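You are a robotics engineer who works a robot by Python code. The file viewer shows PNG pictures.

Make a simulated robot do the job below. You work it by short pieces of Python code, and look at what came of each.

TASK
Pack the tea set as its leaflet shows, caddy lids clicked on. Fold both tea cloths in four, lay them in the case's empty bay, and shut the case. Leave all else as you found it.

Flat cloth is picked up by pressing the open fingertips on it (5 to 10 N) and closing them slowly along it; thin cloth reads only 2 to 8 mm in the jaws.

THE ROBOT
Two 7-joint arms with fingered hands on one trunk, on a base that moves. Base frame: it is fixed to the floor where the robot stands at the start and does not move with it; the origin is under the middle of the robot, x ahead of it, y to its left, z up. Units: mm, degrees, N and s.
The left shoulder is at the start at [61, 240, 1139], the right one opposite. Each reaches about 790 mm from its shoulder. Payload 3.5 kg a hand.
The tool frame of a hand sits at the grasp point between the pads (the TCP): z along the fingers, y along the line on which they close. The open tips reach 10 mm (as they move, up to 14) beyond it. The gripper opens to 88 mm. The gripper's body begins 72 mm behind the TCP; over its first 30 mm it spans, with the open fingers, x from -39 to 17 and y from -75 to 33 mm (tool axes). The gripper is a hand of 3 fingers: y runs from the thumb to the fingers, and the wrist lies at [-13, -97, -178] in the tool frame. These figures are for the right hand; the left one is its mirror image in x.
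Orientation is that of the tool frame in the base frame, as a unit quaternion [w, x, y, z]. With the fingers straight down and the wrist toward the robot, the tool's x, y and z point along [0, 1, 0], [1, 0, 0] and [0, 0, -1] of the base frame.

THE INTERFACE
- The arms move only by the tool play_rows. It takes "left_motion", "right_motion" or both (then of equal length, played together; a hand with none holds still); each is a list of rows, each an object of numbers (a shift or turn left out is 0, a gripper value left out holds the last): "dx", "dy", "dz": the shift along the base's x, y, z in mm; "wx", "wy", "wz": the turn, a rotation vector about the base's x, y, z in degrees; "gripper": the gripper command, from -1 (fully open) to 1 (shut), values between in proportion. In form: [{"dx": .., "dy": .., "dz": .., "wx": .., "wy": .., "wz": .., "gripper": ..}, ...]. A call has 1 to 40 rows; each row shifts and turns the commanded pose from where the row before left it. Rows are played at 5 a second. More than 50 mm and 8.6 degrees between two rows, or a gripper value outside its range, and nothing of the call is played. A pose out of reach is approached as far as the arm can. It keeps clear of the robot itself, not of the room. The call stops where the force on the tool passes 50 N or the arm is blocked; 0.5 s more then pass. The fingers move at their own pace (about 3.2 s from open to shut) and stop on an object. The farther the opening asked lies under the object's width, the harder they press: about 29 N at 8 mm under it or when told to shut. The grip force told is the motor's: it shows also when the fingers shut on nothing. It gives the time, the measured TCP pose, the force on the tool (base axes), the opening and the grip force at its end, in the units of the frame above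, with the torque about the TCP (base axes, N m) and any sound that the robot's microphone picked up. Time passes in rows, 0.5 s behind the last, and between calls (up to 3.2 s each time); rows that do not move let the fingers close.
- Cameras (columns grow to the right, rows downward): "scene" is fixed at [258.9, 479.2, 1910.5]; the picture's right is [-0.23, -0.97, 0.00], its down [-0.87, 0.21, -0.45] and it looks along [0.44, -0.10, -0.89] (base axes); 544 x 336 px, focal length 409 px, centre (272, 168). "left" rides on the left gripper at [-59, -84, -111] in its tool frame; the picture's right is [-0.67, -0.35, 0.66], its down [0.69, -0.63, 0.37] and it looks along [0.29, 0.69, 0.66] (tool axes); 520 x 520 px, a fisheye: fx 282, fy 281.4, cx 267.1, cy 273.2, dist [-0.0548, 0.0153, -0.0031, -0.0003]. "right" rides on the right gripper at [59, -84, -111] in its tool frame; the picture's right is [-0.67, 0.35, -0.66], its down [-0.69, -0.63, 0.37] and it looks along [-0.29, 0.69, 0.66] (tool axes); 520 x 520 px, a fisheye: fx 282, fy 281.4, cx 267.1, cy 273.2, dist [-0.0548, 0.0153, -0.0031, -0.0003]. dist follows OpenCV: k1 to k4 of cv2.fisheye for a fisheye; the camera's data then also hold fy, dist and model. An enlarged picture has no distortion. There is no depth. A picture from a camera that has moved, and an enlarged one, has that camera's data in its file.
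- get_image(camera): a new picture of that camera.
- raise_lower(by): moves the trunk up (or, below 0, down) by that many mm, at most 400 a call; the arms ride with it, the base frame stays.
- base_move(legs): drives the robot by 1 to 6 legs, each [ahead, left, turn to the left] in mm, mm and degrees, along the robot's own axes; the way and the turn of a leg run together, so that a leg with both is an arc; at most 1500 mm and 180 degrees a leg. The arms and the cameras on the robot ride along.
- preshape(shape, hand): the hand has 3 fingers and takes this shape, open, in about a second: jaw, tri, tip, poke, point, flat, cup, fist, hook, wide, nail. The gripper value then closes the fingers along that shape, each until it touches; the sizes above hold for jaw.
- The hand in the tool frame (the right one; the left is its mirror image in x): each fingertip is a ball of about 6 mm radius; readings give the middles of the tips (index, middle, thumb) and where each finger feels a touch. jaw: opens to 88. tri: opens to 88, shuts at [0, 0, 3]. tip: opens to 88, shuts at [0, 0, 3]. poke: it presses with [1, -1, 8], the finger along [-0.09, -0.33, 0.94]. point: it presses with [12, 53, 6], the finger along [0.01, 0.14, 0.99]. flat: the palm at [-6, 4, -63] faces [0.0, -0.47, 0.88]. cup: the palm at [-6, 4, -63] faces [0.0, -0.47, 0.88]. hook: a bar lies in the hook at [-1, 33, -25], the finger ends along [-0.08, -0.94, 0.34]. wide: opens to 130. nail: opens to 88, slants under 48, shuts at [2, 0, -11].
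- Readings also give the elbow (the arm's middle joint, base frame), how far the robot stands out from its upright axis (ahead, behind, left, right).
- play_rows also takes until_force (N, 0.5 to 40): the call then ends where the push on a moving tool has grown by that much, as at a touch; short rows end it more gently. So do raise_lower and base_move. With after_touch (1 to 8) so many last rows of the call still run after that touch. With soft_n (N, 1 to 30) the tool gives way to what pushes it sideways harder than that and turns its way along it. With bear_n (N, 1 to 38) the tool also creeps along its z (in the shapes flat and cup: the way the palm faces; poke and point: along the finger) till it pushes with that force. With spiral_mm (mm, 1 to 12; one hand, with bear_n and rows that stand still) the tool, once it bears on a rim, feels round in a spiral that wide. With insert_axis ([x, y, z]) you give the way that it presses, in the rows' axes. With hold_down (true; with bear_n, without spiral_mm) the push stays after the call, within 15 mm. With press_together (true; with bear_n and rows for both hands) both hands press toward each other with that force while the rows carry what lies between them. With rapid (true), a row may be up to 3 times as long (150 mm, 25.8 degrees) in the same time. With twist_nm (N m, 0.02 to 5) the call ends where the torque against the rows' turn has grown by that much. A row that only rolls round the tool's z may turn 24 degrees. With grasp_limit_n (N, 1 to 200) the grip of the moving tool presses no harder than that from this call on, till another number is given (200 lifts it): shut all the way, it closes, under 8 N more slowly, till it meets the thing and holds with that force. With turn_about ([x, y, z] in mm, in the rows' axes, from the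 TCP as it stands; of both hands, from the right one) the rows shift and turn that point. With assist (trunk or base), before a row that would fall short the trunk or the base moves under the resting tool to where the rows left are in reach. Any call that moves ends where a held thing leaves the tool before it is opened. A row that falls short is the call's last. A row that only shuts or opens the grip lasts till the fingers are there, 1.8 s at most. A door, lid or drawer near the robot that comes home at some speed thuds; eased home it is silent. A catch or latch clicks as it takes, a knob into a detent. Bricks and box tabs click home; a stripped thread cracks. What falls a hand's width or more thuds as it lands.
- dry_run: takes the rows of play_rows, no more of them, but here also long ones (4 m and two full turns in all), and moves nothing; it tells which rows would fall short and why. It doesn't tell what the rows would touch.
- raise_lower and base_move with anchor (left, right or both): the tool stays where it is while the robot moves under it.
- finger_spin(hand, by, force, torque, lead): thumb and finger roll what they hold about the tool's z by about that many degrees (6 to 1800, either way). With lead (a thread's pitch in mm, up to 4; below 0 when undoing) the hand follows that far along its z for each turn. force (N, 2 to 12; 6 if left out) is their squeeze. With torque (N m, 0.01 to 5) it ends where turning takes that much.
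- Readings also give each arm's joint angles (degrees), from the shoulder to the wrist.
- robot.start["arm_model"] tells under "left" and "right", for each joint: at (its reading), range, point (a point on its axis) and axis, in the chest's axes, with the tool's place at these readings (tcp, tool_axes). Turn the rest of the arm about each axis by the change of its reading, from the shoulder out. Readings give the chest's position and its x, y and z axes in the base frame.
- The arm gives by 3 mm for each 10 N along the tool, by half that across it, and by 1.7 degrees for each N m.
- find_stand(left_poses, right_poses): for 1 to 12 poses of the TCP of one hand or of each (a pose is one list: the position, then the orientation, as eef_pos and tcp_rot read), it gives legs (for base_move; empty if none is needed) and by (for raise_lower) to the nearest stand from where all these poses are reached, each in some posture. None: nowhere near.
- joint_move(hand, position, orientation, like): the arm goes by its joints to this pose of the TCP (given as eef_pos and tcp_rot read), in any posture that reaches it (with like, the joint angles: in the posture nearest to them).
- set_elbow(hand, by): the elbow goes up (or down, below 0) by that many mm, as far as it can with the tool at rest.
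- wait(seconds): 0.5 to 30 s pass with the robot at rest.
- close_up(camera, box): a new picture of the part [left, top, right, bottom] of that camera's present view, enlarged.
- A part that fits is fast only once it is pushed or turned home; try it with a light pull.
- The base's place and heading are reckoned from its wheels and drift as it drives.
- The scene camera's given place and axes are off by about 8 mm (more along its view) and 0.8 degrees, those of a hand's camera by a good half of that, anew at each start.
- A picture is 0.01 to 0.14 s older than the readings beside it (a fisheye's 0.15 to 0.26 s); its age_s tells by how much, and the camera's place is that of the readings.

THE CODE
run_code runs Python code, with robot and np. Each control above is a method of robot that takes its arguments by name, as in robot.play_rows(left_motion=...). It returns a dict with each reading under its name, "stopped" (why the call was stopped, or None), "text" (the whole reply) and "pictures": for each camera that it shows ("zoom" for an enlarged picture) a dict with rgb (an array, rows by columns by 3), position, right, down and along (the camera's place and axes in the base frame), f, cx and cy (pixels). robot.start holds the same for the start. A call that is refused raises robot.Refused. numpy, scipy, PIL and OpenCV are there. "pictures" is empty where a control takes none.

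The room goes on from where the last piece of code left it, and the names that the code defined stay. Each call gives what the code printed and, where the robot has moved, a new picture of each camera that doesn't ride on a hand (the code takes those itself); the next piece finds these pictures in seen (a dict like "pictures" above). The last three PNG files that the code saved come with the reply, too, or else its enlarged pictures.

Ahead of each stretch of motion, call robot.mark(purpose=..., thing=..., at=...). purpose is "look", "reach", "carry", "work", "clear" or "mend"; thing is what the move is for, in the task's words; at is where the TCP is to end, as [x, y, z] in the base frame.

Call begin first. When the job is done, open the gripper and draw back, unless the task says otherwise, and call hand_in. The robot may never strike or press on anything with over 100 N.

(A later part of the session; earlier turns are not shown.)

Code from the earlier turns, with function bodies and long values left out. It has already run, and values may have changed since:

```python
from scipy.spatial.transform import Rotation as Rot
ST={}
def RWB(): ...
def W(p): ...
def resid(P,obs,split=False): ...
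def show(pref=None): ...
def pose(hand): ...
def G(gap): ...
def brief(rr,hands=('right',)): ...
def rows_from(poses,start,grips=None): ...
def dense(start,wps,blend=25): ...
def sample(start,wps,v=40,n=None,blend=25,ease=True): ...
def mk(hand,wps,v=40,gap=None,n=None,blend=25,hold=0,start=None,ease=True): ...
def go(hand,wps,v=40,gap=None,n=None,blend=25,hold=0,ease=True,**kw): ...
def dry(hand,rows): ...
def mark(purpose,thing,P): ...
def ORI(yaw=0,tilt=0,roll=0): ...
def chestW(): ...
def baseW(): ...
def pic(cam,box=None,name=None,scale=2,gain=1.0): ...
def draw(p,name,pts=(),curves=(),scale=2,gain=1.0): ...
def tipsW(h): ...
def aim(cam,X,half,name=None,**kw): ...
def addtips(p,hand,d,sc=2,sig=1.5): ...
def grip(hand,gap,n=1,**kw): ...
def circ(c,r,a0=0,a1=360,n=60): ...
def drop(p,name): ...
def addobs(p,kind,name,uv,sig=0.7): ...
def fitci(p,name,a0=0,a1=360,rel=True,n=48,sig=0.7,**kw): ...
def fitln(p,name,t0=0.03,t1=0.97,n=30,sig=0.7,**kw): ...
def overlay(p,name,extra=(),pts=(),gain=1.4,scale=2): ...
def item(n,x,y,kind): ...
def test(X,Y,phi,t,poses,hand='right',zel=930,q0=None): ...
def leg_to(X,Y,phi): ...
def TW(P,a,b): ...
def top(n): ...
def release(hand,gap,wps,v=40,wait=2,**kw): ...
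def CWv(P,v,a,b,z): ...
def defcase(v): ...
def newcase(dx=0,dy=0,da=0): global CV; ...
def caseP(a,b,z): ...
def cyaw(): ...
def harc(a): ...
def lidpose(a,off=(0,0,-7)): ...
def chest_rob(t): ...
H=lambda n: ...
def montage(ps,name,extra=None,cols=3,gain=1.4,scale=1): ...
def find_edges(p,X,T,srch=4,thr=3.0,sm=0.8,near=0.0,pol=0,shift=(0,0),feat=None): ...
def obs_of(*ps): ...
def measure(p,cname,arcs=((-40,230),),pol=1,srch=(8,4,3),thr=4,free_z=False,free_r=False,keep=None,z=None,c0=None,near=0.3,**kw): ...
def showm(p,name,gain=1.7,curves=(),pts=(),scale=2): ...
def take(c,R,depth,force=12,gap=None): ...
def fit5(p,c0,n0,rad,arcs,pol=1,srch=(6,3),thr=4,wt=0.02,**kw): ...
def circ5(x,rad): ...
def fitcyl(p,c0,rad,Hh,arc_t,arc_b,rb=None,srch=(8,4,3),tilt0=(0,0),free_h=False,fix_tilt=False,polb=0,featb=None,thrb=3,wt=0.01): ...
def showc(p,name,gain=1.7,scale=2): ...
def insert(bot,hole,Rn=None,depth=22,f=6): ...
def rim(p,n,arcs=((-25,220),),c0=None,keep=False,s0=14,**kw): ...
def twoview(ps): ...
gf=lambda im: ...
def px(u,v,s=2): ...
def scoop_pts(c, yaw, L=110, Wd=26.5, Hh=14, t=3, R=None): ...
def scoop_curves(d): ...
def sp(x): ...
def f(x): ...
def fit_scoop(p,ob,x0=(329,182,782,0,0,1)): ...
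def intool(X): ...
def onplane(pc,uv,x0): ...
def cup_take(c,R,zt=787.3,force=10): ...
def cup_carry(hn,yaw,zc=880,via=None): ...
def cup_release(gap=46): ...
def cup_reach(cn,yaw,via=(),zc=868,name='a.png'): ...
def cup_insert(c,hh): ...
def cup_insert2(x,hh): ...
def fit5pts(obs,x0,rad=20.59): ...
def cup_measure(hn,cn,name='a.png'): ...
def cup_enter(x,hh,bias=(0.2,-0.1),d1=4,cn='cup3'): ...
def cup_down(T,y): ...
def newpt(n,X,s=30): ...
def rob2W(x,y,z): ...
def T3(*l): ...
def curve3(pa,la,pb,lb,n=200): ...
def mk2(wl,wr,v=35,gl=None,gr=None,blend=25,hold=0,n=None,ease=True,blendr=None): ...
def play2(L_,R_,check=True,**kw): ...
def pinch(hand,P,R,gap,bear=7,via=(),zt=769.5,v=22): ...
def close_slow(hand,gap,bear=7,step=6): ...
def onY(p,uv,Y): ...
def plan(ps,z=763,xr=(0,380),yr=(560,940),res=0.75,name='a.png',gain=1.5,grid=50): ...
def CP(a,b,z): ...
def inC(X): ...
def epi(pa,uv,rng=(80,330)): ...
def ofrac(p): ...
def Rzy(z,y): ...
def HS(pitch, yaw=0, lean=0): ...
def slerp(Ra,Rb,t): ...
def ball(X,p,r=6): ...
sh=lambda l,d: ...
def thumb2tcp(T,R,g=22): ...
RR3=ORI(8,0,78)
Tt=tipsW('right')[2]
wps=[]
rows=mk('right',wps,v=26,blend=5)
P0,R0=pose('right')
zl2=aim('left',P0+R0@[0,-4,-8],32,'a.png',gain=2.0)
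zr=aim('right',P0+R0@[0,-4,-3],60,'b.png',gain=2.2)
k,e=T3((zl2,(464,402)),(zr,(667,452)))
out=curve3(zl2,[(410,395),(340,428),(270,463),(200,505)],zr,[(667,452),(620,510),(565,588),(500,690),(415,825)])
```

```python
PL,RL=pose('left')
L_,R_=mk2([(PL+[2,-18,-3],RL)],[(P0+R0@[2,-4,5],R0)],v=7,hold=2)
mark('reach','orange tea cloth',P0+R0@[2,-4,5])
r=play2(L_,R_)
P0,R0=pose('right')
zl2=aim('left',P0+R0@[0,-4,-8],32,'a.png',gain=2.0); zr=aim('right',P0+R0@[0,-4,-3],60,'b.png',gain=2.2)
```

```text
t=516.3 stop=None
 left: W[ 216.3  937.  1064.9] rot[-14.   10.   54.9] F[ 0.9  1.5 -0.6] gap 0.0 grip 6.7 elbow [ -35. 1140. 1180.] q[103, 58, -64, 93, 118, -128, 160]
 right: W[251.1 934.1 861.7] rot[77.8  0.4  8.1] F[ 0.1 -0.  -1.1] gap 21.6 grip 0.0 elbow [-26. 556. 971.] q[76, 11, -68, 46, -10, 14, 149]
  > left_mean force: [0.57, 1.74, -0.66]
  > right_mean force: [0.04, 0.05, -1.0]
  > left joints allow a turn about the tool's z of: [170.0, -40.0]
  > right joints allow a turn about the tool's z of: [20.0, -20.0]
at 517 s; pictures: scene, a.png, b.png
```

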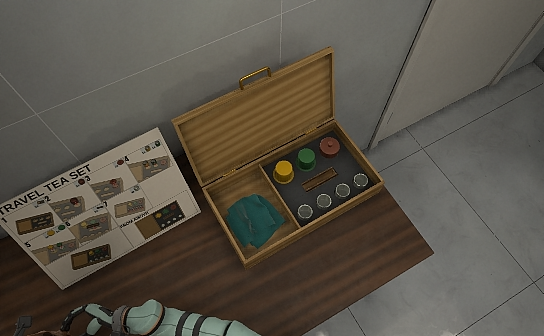

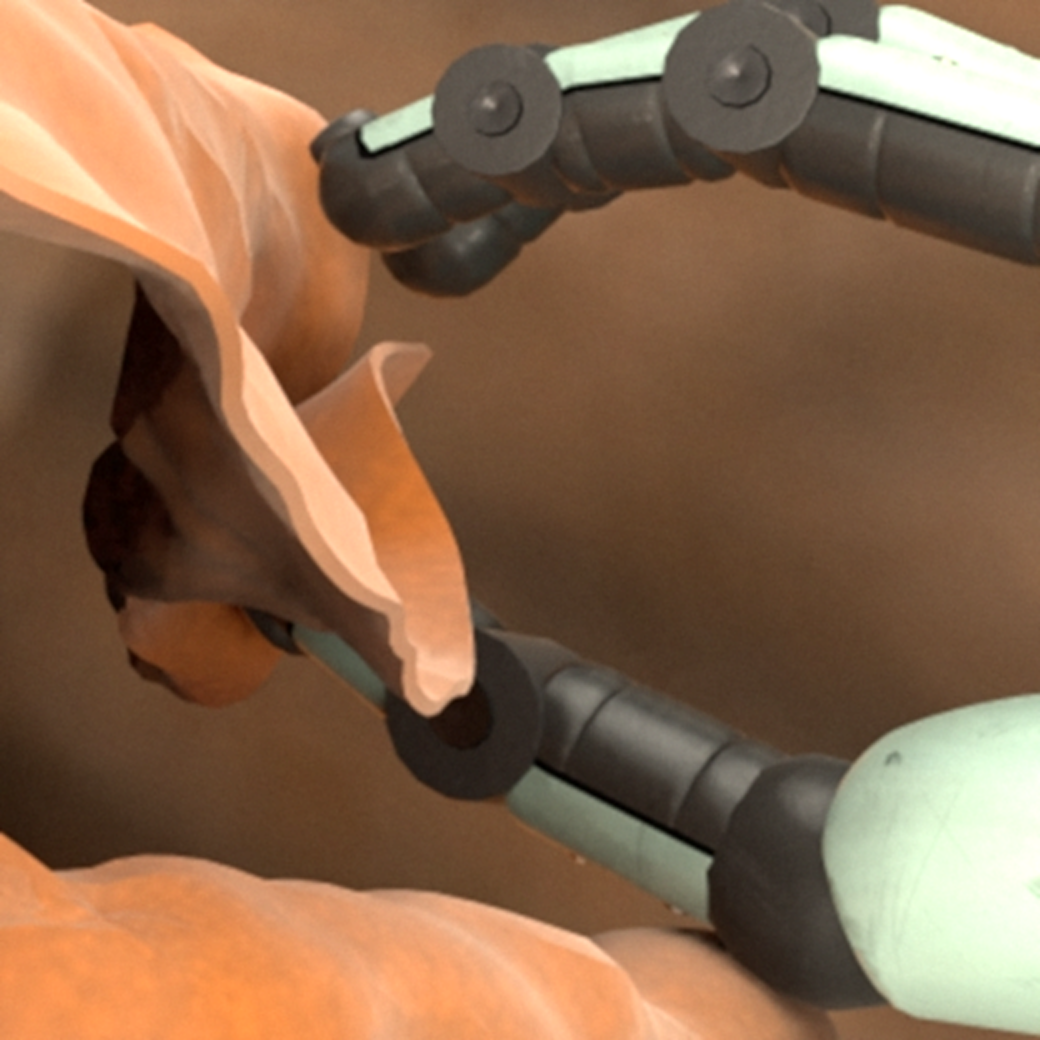

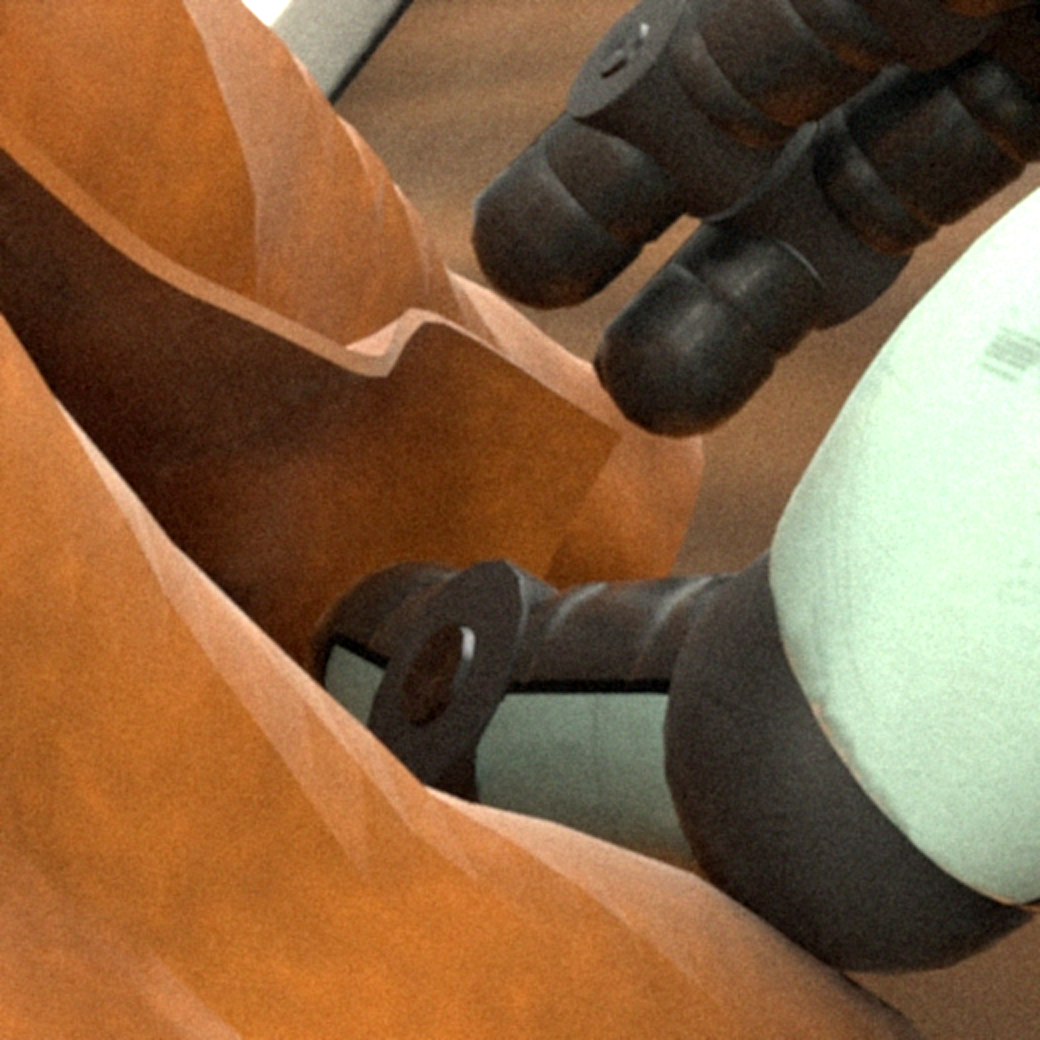

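```python
mark('reach','orange tea cloth',P0)
d=RWB()@(R0@np.array([0,-6,3.]))/4
st=dict(dx=float(d[0]),dy=float(d[1]),dz=float(d[2]))
r=brief(robot.play_rows(right_motion=[dict(gripper=1,**st),st,st,st,{},{},{},{}],grasp_limit_n=7),('right',))
P0,R0=pose('right')
zl2=aim('left',P0+R0@[0,0,-8],30,'a.png',gain=2.0); zr=aim('right',P0+R0@[0,0,-3],55,'b.png',gain=2.4)
print(ST['right_fingertips'])
```

```text
t=518.6 stop=None
 right: W[244.7 935.8 861.8] rot[77.8  0.4  8.1] F[-0.5  0.8  0.3] gap 0.0 grip 7.6 elbow [-26. 551. 968.] q[75, 12, -68, 49, -9, 12, 149]
  > left_mean force: [-0.34, 1.83, -1.08]
  > right_mean force: [-0.77, 0.83, 0.35]
  > right joints allow a turn about the tool's z of: [20.0, -20.0]
[[5.1, 2.5, 3.0], [-9.2, 0.3, 3.9], [-0.6, -9.3, 4.1]]
at 519 s; pictures: scene, a.png, b.png
```

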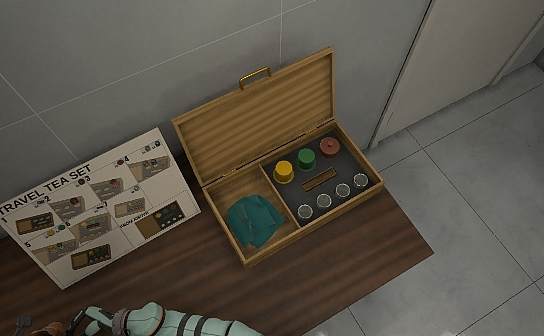

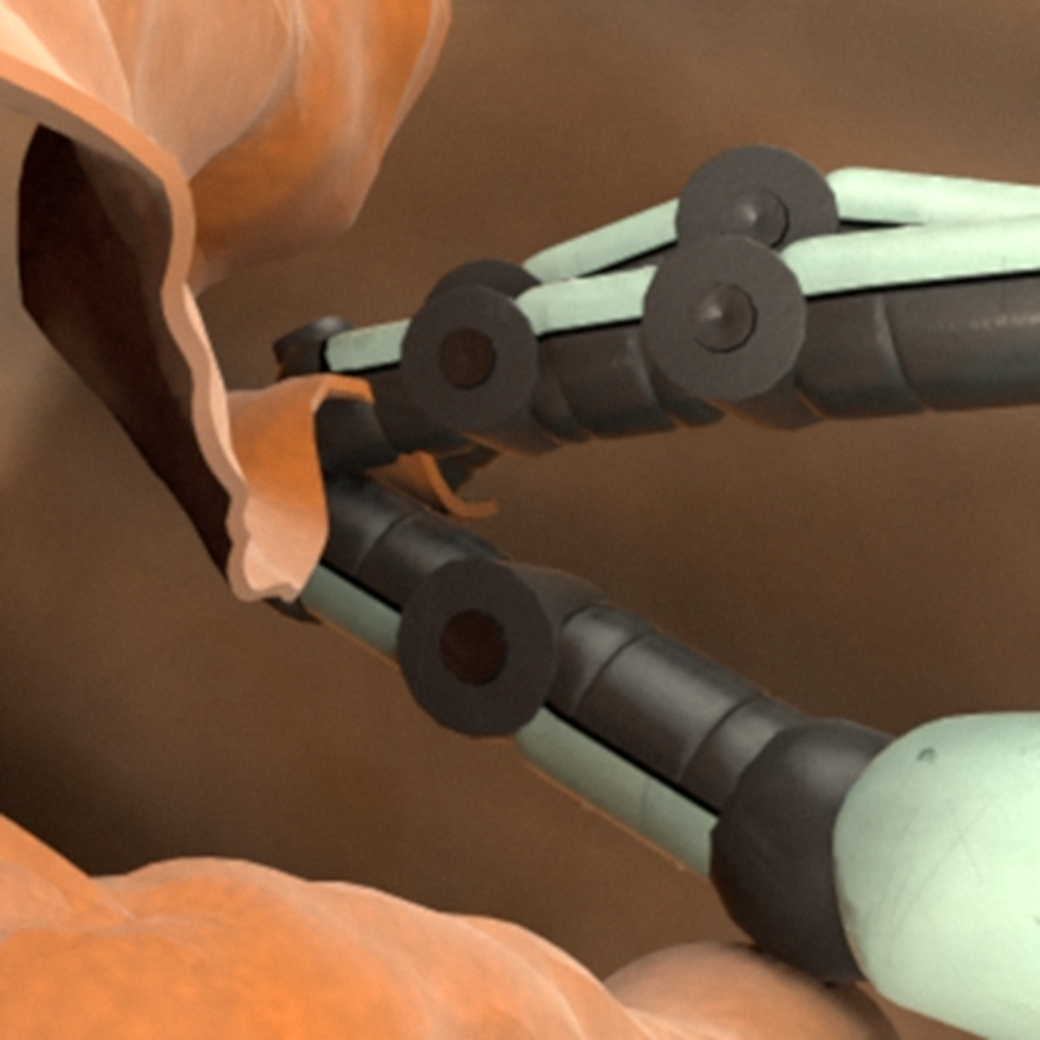

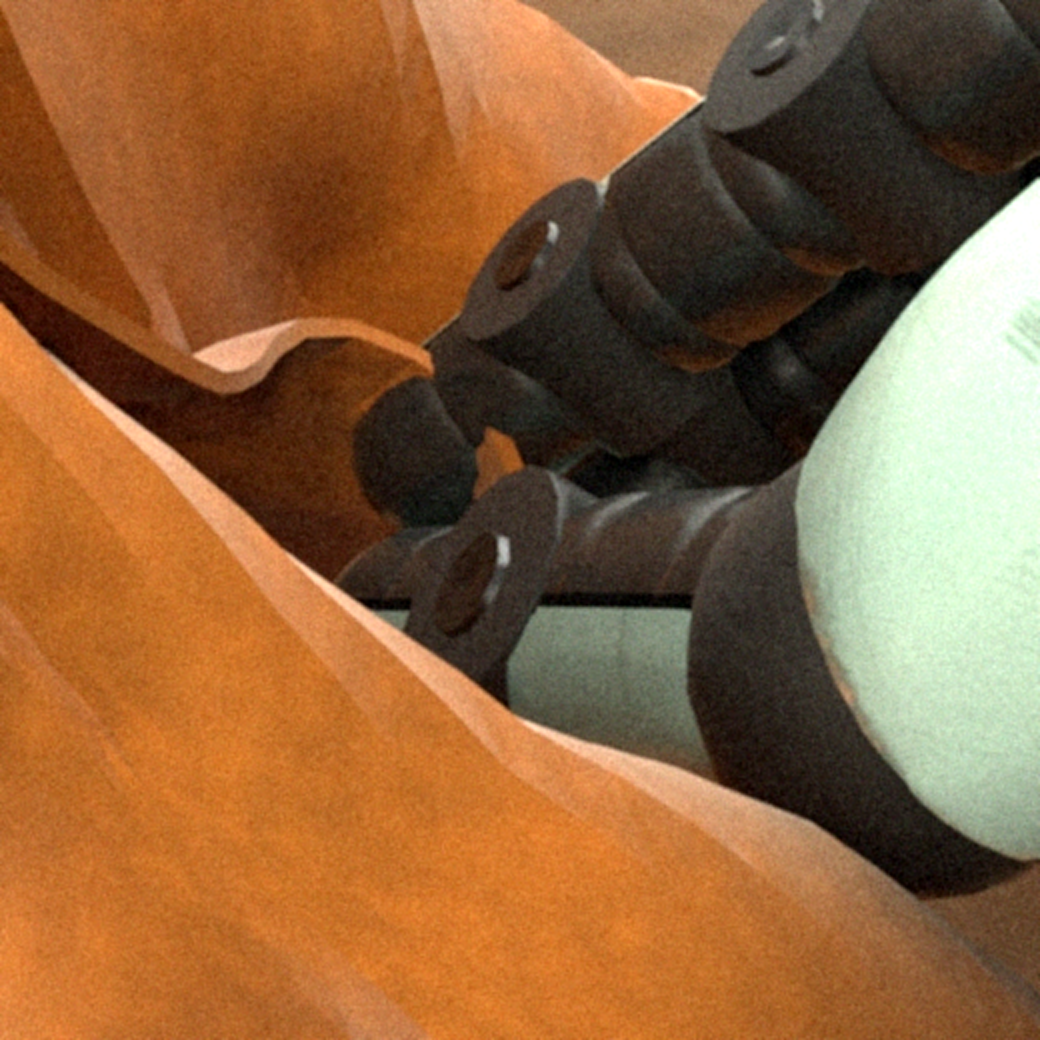

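```python
PL,RL=pose('left'); PR,RR=pose('right')
RL2=ORI(-8,20,-22); RR4=ORI(3,20,5)
PLe=np.array([160,868,1045.]); PRe=np.array([160,660,1045.])
def both(s):
    pl_=PL+(PLe-PL)*s
    d0=PR-PL; d1=PRe-PLe; L0,L1=np.linalg.norm(d0),np.linalg.norm(d1)
    ax=np.cross(d0,d1); an=np.arccos(d0@d1/L0/L1); ax/=np.linalg.norm(ax)
    d=Rot.from_rotvec(ax*an*s).apply(d0/L0)*(L0+(L1-L0)*s-18*np.sin(np.pi*s))
    return (pl_,slerp(RL,RL2,s)),(pl_+d,slerp(RR,RR4,s))
ss=np.linspace(0,1,11)[1:]
wl=[both(s)[0] for s in ss]; wr=[both(s)[1] for s in ss]
La,Ra=mk2(wl,wr,v=28,blend=5); print(len(La)); print(robot.dry_run(left_motion=La,right_motion=Ra)['text'])
L_,R_=mk2(wl[:4],wr[:4],v=22,blend=5)
mark('work','orange tea cloth',wr[3][0])
r=play2(L_,R_)
pl=pic('left',None,'a.png',gain=1.6); pr=pic('right',None,'b.png',gain=1.9)
zr=aim('right',pose('right')[0],60,'c.png',gain=2.4)
```

```text
17
every row is in reach
left fingertips at the last pose, as now bent (base frame): [[412.0, 808.0, 1045.0], [407.0, 820.0, 1039.0], [402.0, 811.0, 1040.0]]
right fingertips at the last pose, as now bent (base frame): [[454.0, 615.0, 1043.0], [457.0, 602.0, 1040.0], [446.0, 607.0, 1038.0]]
t=521.3 stop=None
 left: W[ 194.3  908.7 1057.7] rot[-21.2  -0.6  29.1] F[2.3 1.5 0.1] gap 0.0 grip 7.1 elbow [ -49. 1175. 1132.] q[89, 62, -49, 111, 97, -114, 137]
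 right: W[214.5 796.9 905.3] rot[49.  -7.3  2.9] F[-0.2  0.5 -1.9] gap 0.0 grip 6.5 elbow [ -14.  410. 1107.] q[94, 46, -93, 97, 23, -26, 146]
  > left joints allow a turn about the tool's z of: [160.0, -30.0]
  > right joints allow a turn about the tool's z of: [120.0, -110.0]
at 523 s; pictures: scene, a.png, b.png, c.png
```

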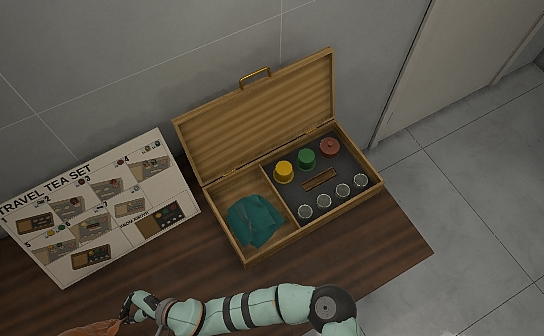

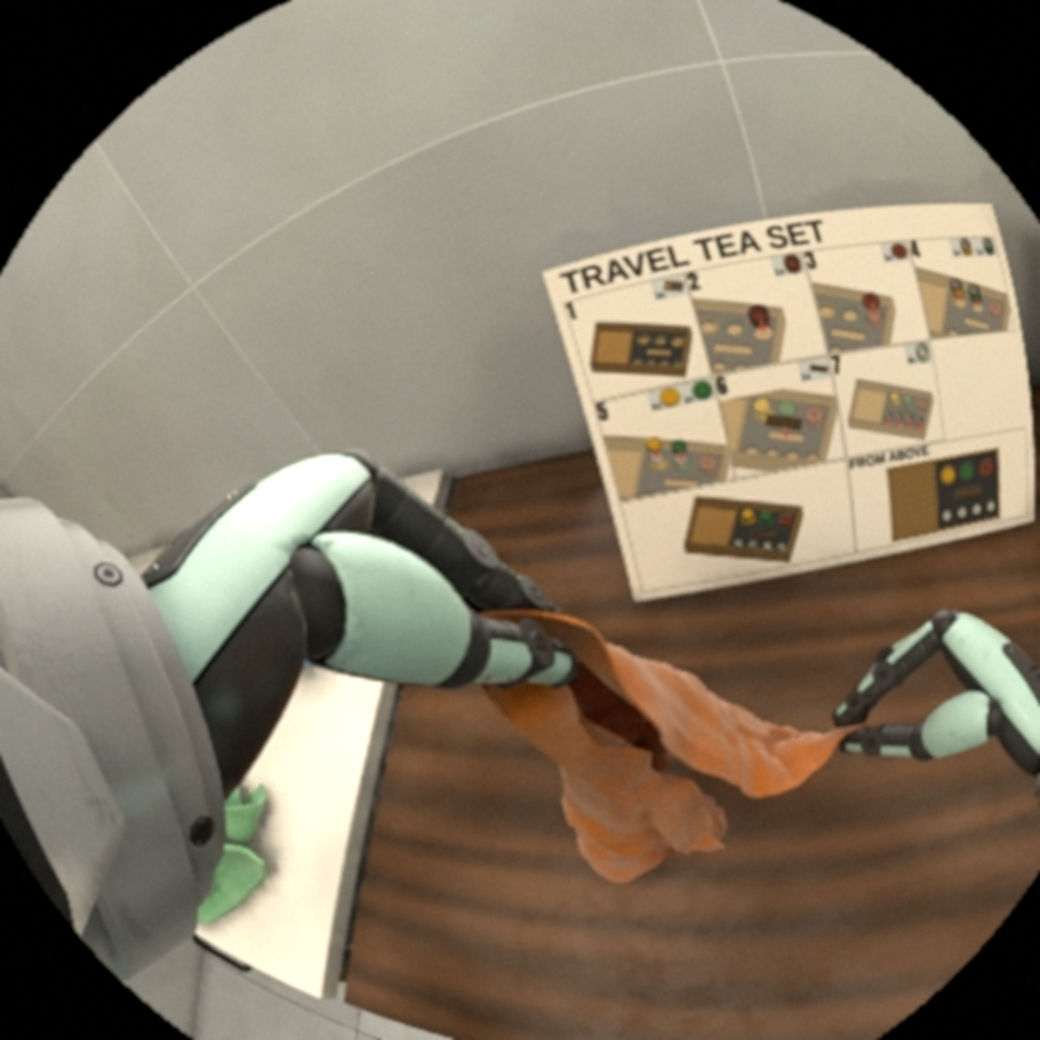

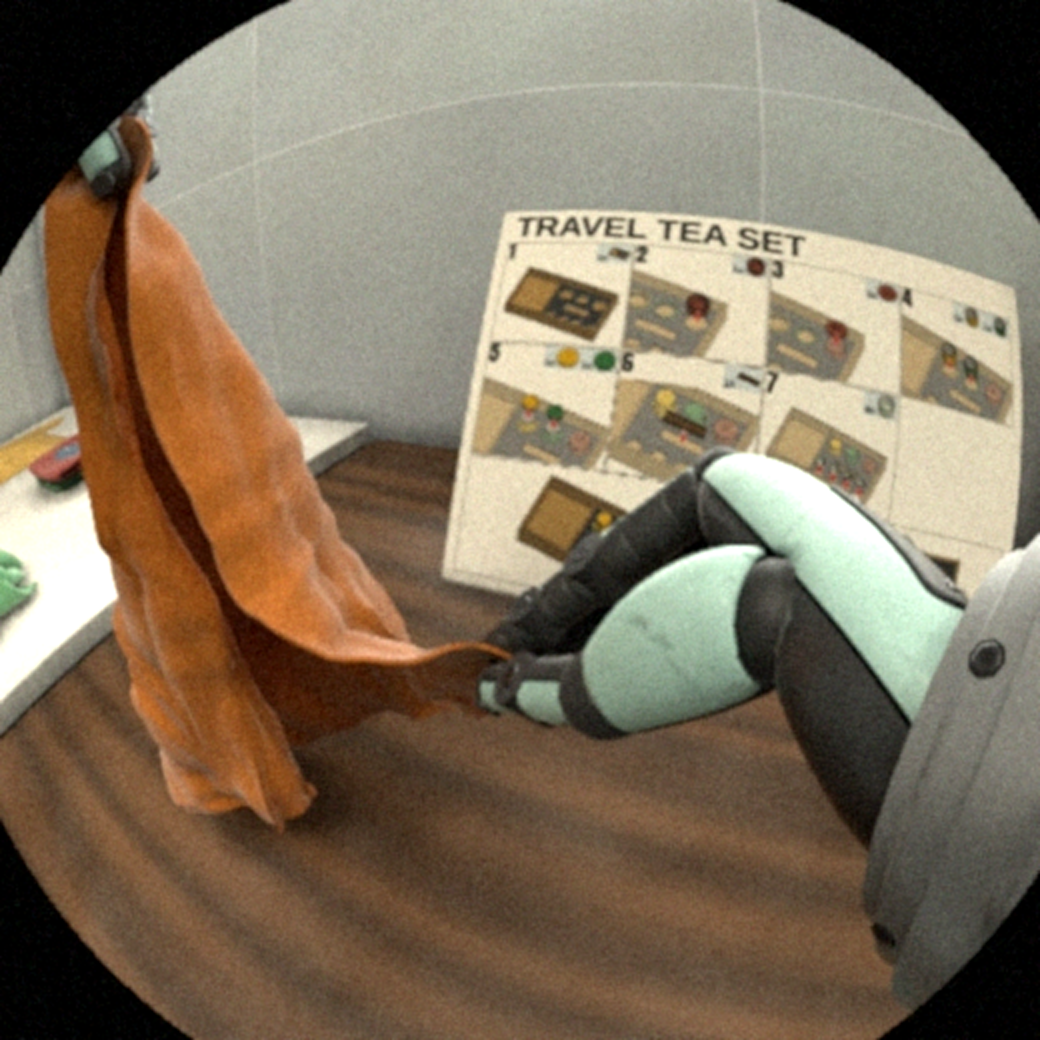

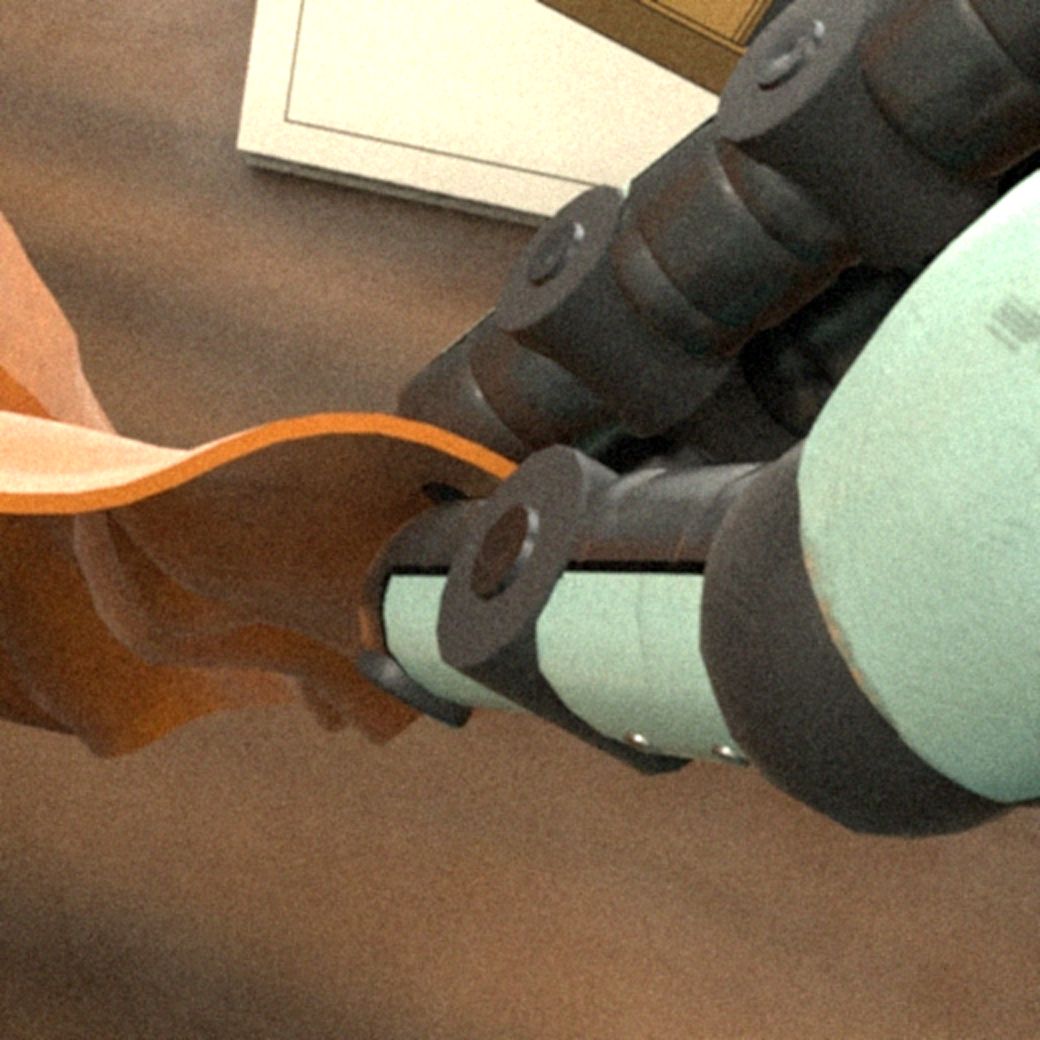

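```python
L_,R_=mk2(wl[4:],wr[4:],v=24,blend=5,hold=2)
mark('work','orange tea cloth',wr[-1][0])
r=play2(L_,R_)
pl=pic('left',None,'a.png',gain=1.6); pr=pic('right',None,'b.png',gain=1.9)
```

```text
t=527.1 stop=None
 left: W[ 159.   868.3 1045.1] rot[-22.  -19.8  -7.6] F[ 1.9 -0.   0.3] gap 0.0 grip 7.0 elbow [ -85. 1212. 1064.] q[67, 64, -34, 125, 73, -78, 93]
 right: W[ 160.   660.7 1045.2] rot[  5.1 -19.8   2.9] F[-0.9 -0.2  0. ] gap 0.0 grip 7.2 elbow [-103.  393. 1311.] q[141, 62, -119, 124, 66, -62, 127]
  > left_mean force: [1.85, 0.39, 0.31]
  > right_mean force: [-0.12, 0.16, -0.6]
  > left joints allow a turn about the tool's z of: [140.0, -60.0]
  > right joints allow a turn about the tool's z of: [90.0, -50.0]
at 528 s; pictures: scene, a.png, b.png
```

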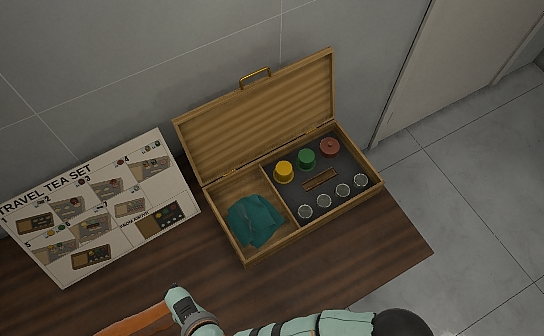

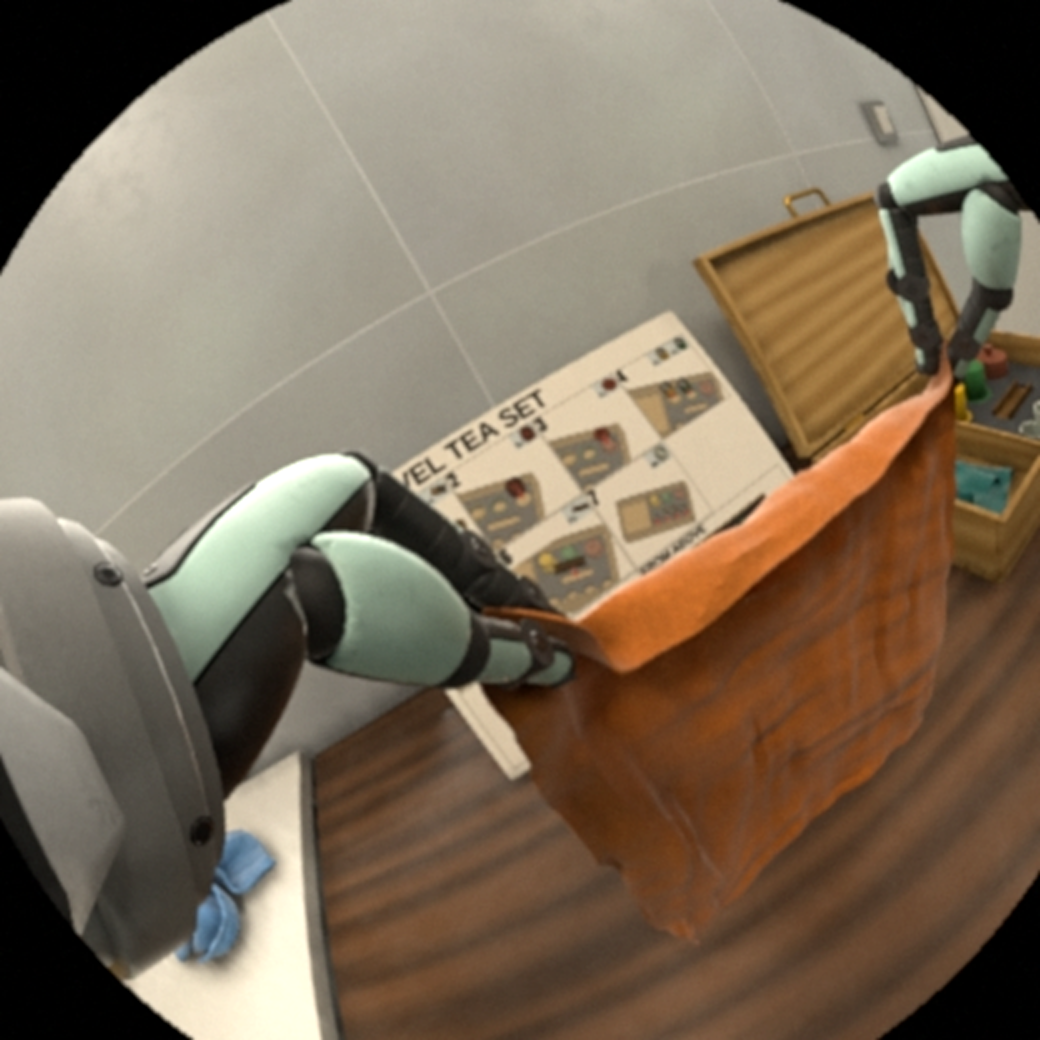

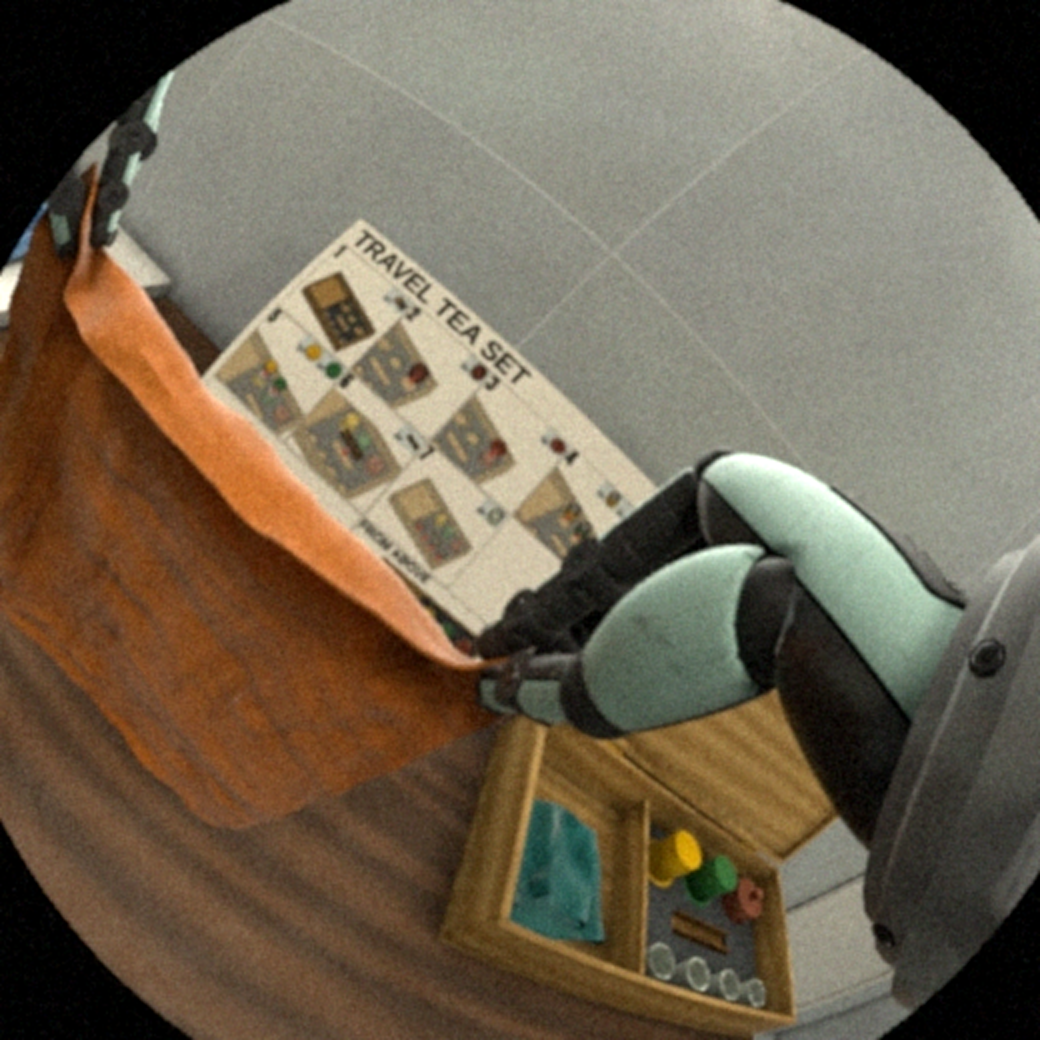

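```python
zl=pic('left',[290,320,490,490],'a.png',gain=2.2); zr=pic('right',[0,270,170,440],'b.png',gain=2.6)
zl3=aim('left',pose('right')[0],30,'c.png',gain=2.0)
```

```text
at 528 s; pictures: a.png, b.png, c.png
```

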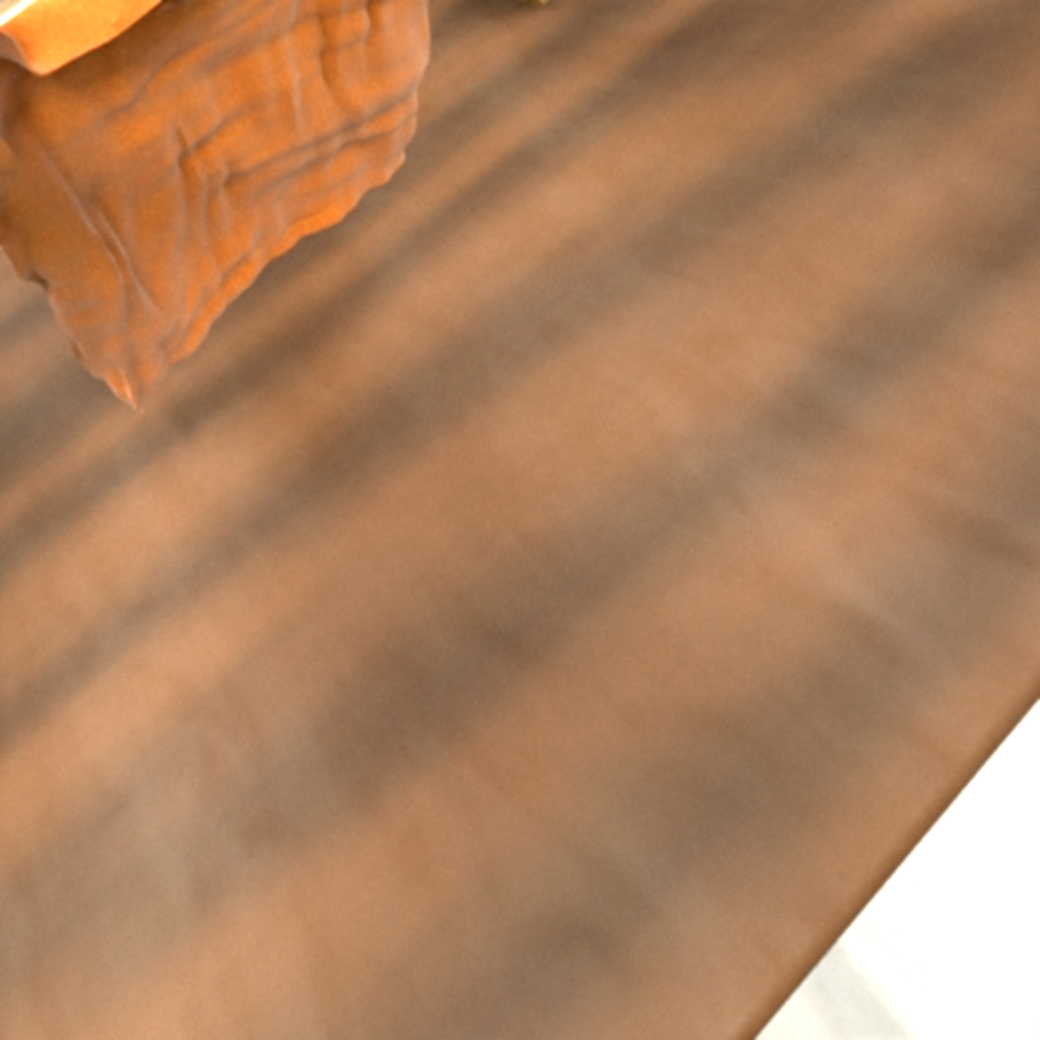

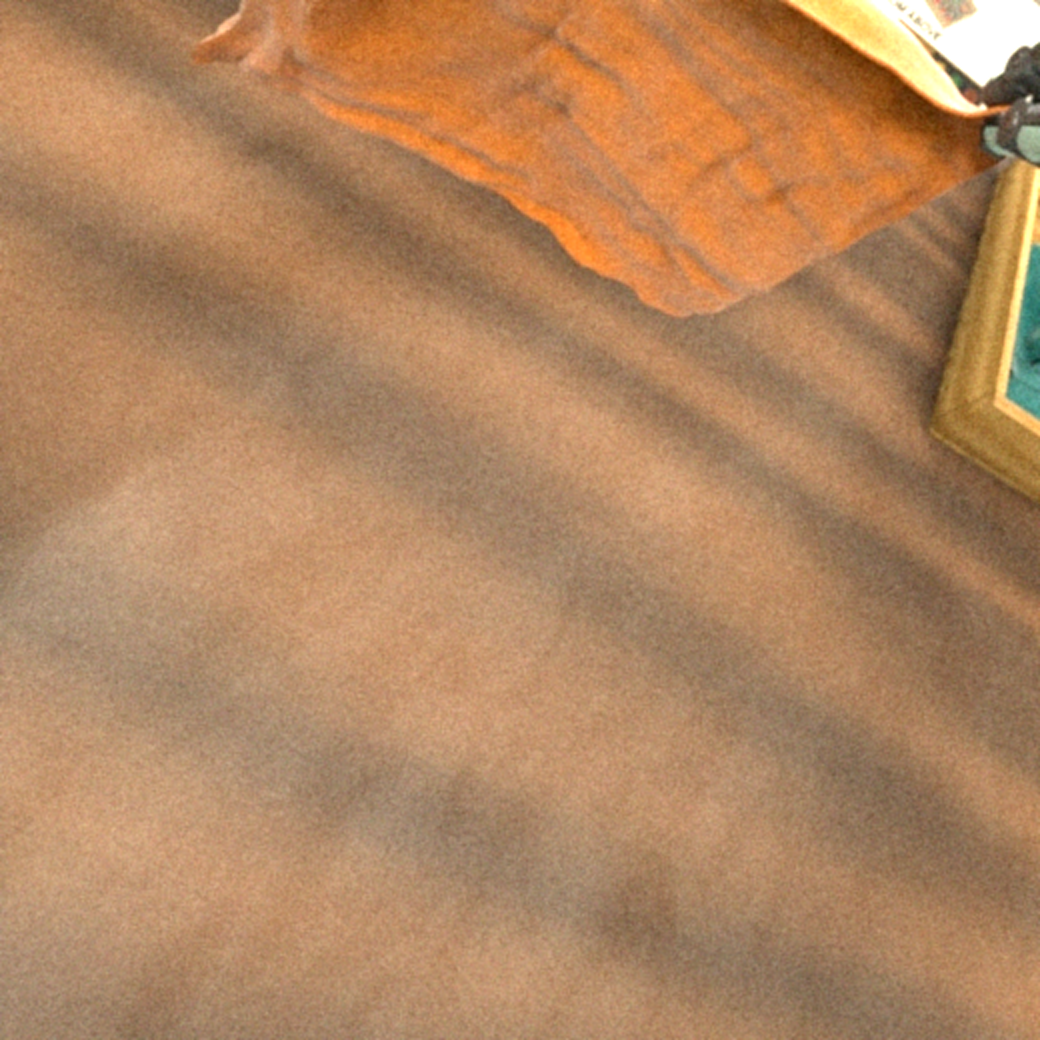

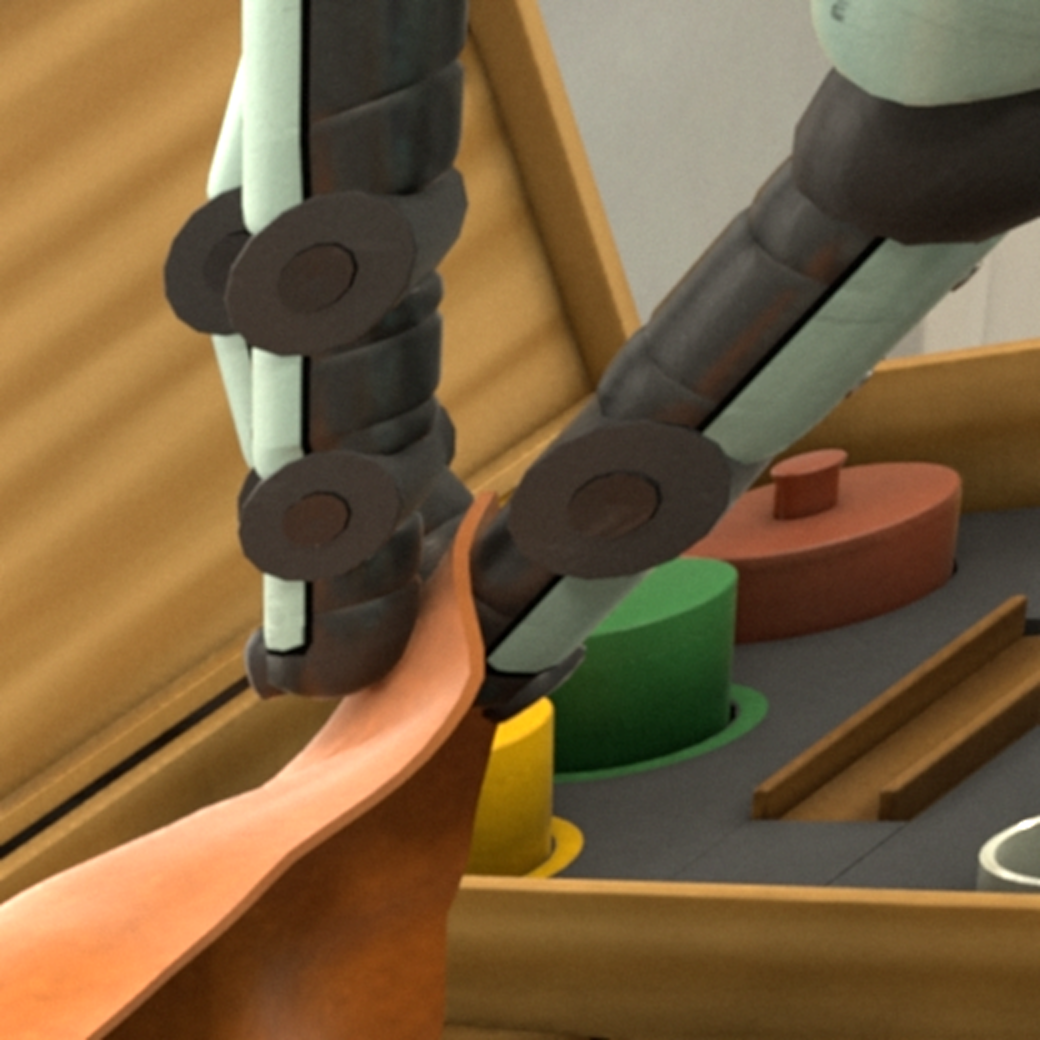

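```python
zl=pic('left',[310,330,480,480],'a.png',gain=2.2)
D,e=T3((pl,(695,941)),(zr,(192,57))); print('D',D,e)
B,e=T3((pl,(922,722)),(pr,(235,829))); print('B',B,e)
C,e=T3((pl,(475,607)),(pr,(96,165))); print('C',C,e)
A,e=T3((zl3,(490,495)),(pr,(530,650))); print('A',A,e)
print('held edge'); out=curve3(pl,[(560,620),(600,652),(625,671),(680,640),(760,575),(830,520),(880,475),(925,415),(948,385)],pr,[(96,165),(88,230),(68,295),(85,335),(150,415),(240,515),(300,560),(370,610),(430,658),(470,668),(500,660),(530,650)])
pts=np.vstack([C,out,A]); print('edge len',np.linalg.norm(np.diff(pts,axis=0),axis=1).sum(),'C-D',np.linalg.norm(C-D),'A-B',np.linalg.norm(A-B),'B-D',np.linalg.norm(B-D))
print('bottom'); out=curve3(pl,[(730,905),(765,865),(810,825),(860,785),(900,745)],pr,[(10,610),(50,650),(100,700),(135,765),(175,790),(200,820),(235,829)])
```

```text
D [141.4 888.7 824.2] [0.3, 0.3]
B [181.2 670.  775.5] [3.5, 3.5]
C [ 159.6  877.3 1066.3] [1.7, 1.7]
A [ 153.1  663.1 1054.9] [0.3, 0.3]
held edge
(560, 620) [ 154.8  860.  1053.1] 0.3
(600, 652) [ 155.1  854.7 1035.7] 0.3
(625, 671) [501.6 796.2 709.5] 0.1
(680, 640) [ 148.   833.1 1027.8] 0.0
(760, 575) [ 127.   812.8 1048.6] 0.0
(830, 520) [ 115.1  795.3 1059.1] 0.1
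(880, 475) [ 105.   784.8 1068.8] 0.0
(925, 415) [  95.4  775.2 1081.8] 0.1
(948, 385) [  91.   769.6 1087.4] 0.1
edge len 1229.4491460442198 C-D 243.05063258506436 A-B 280.89425056415814 B-D 227.56410085951612
bottom
(730, 905) [ 641.7  821.2 -456.9] 0.1
(765, 865) [152.6 832.8 836.1] 0.1
(810, 825) [136.  809.5 881. ] 0.0
(860, 785) [159.9 754.7 818. ] 0.1
(900, 745) [165.2 711.  806. ] 0.0
at 528 s; pictures: a.png
```

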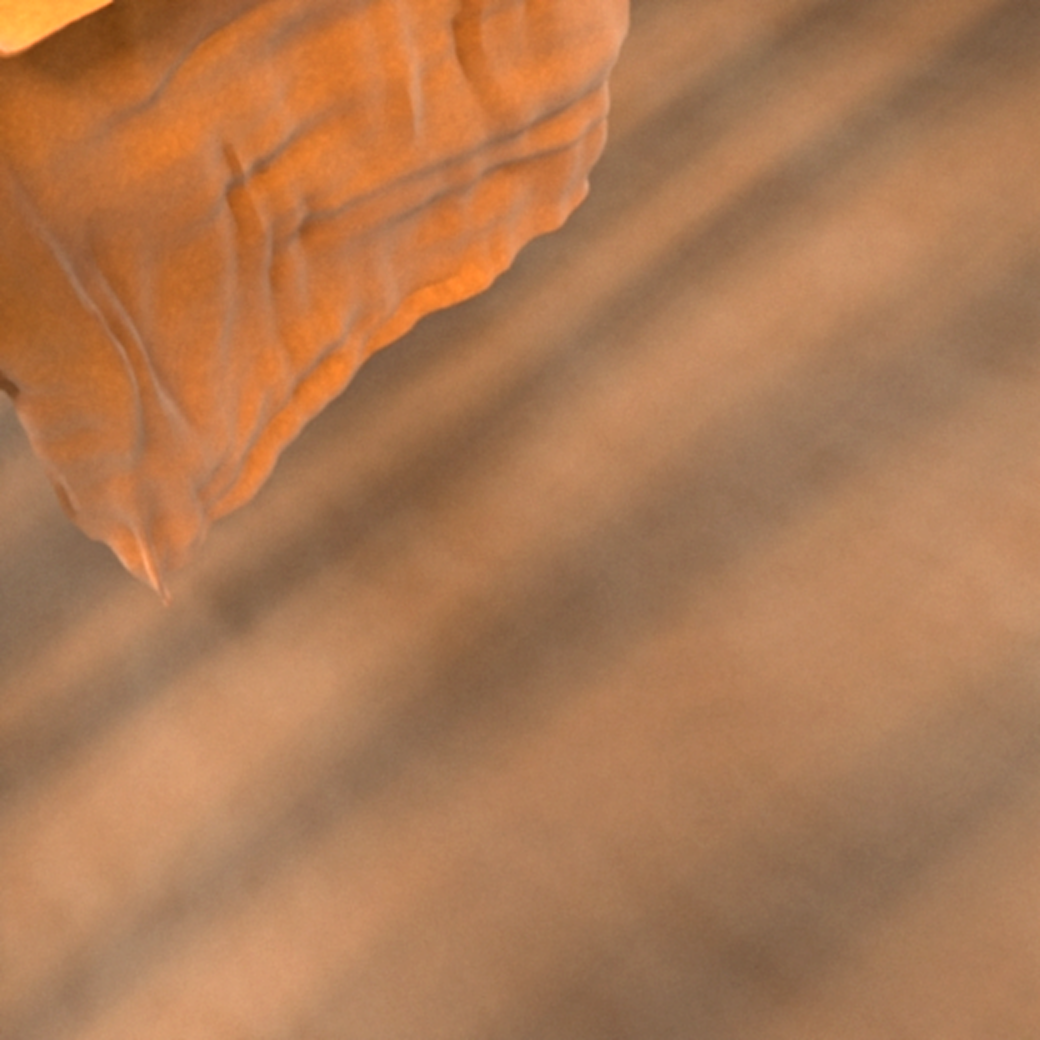

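```python
Yc=764.; hw=110.5
def two(X,z,tilt,dXl=0,dzl=0,rl=-30,rr=24,yl=-6,yr=5,hw_=None):
    h=hw if hw_ is None else hw_
    return (np.array([X+dXl,Yc+h,z+dzl]),ORI(yl,tilt,rl)),(np.array([X,Yc-h,z]),ORI(yr,tilt,rr))
W2=[two(100,1030,20,0,-8),two(104,1003,18,0,-8),two(165,975,14,0,-8),two(245,905,8,-2,-8),two(300,850,4,-4,-7)]
L_,R_=mk2([w[0] for w in W2],[w[1] for w in W2],v=16,blend=20)
print(len(L_)); print(robot.dry_run(left_motion=L_,right_motion=R_)['text'])
zs=pic('scene',[70,270,190,336],'c.png',gain=1.6)
```

```text
26
every row is in reach
left fingertips at the last pose, as now bent (base frame): [[544.0, 845.0, 842.0], [537.0, 855.0, 835.0], [533.0, 847.0, 839.0]]
right fingertips at the last pose, as now bent (base frame): [[590.0, 642.0, 849.0], [593.0, 629.0, 842.0], [583.0, 633.0, 846.0]]
at 528 s; pictures: scene, c.png
```

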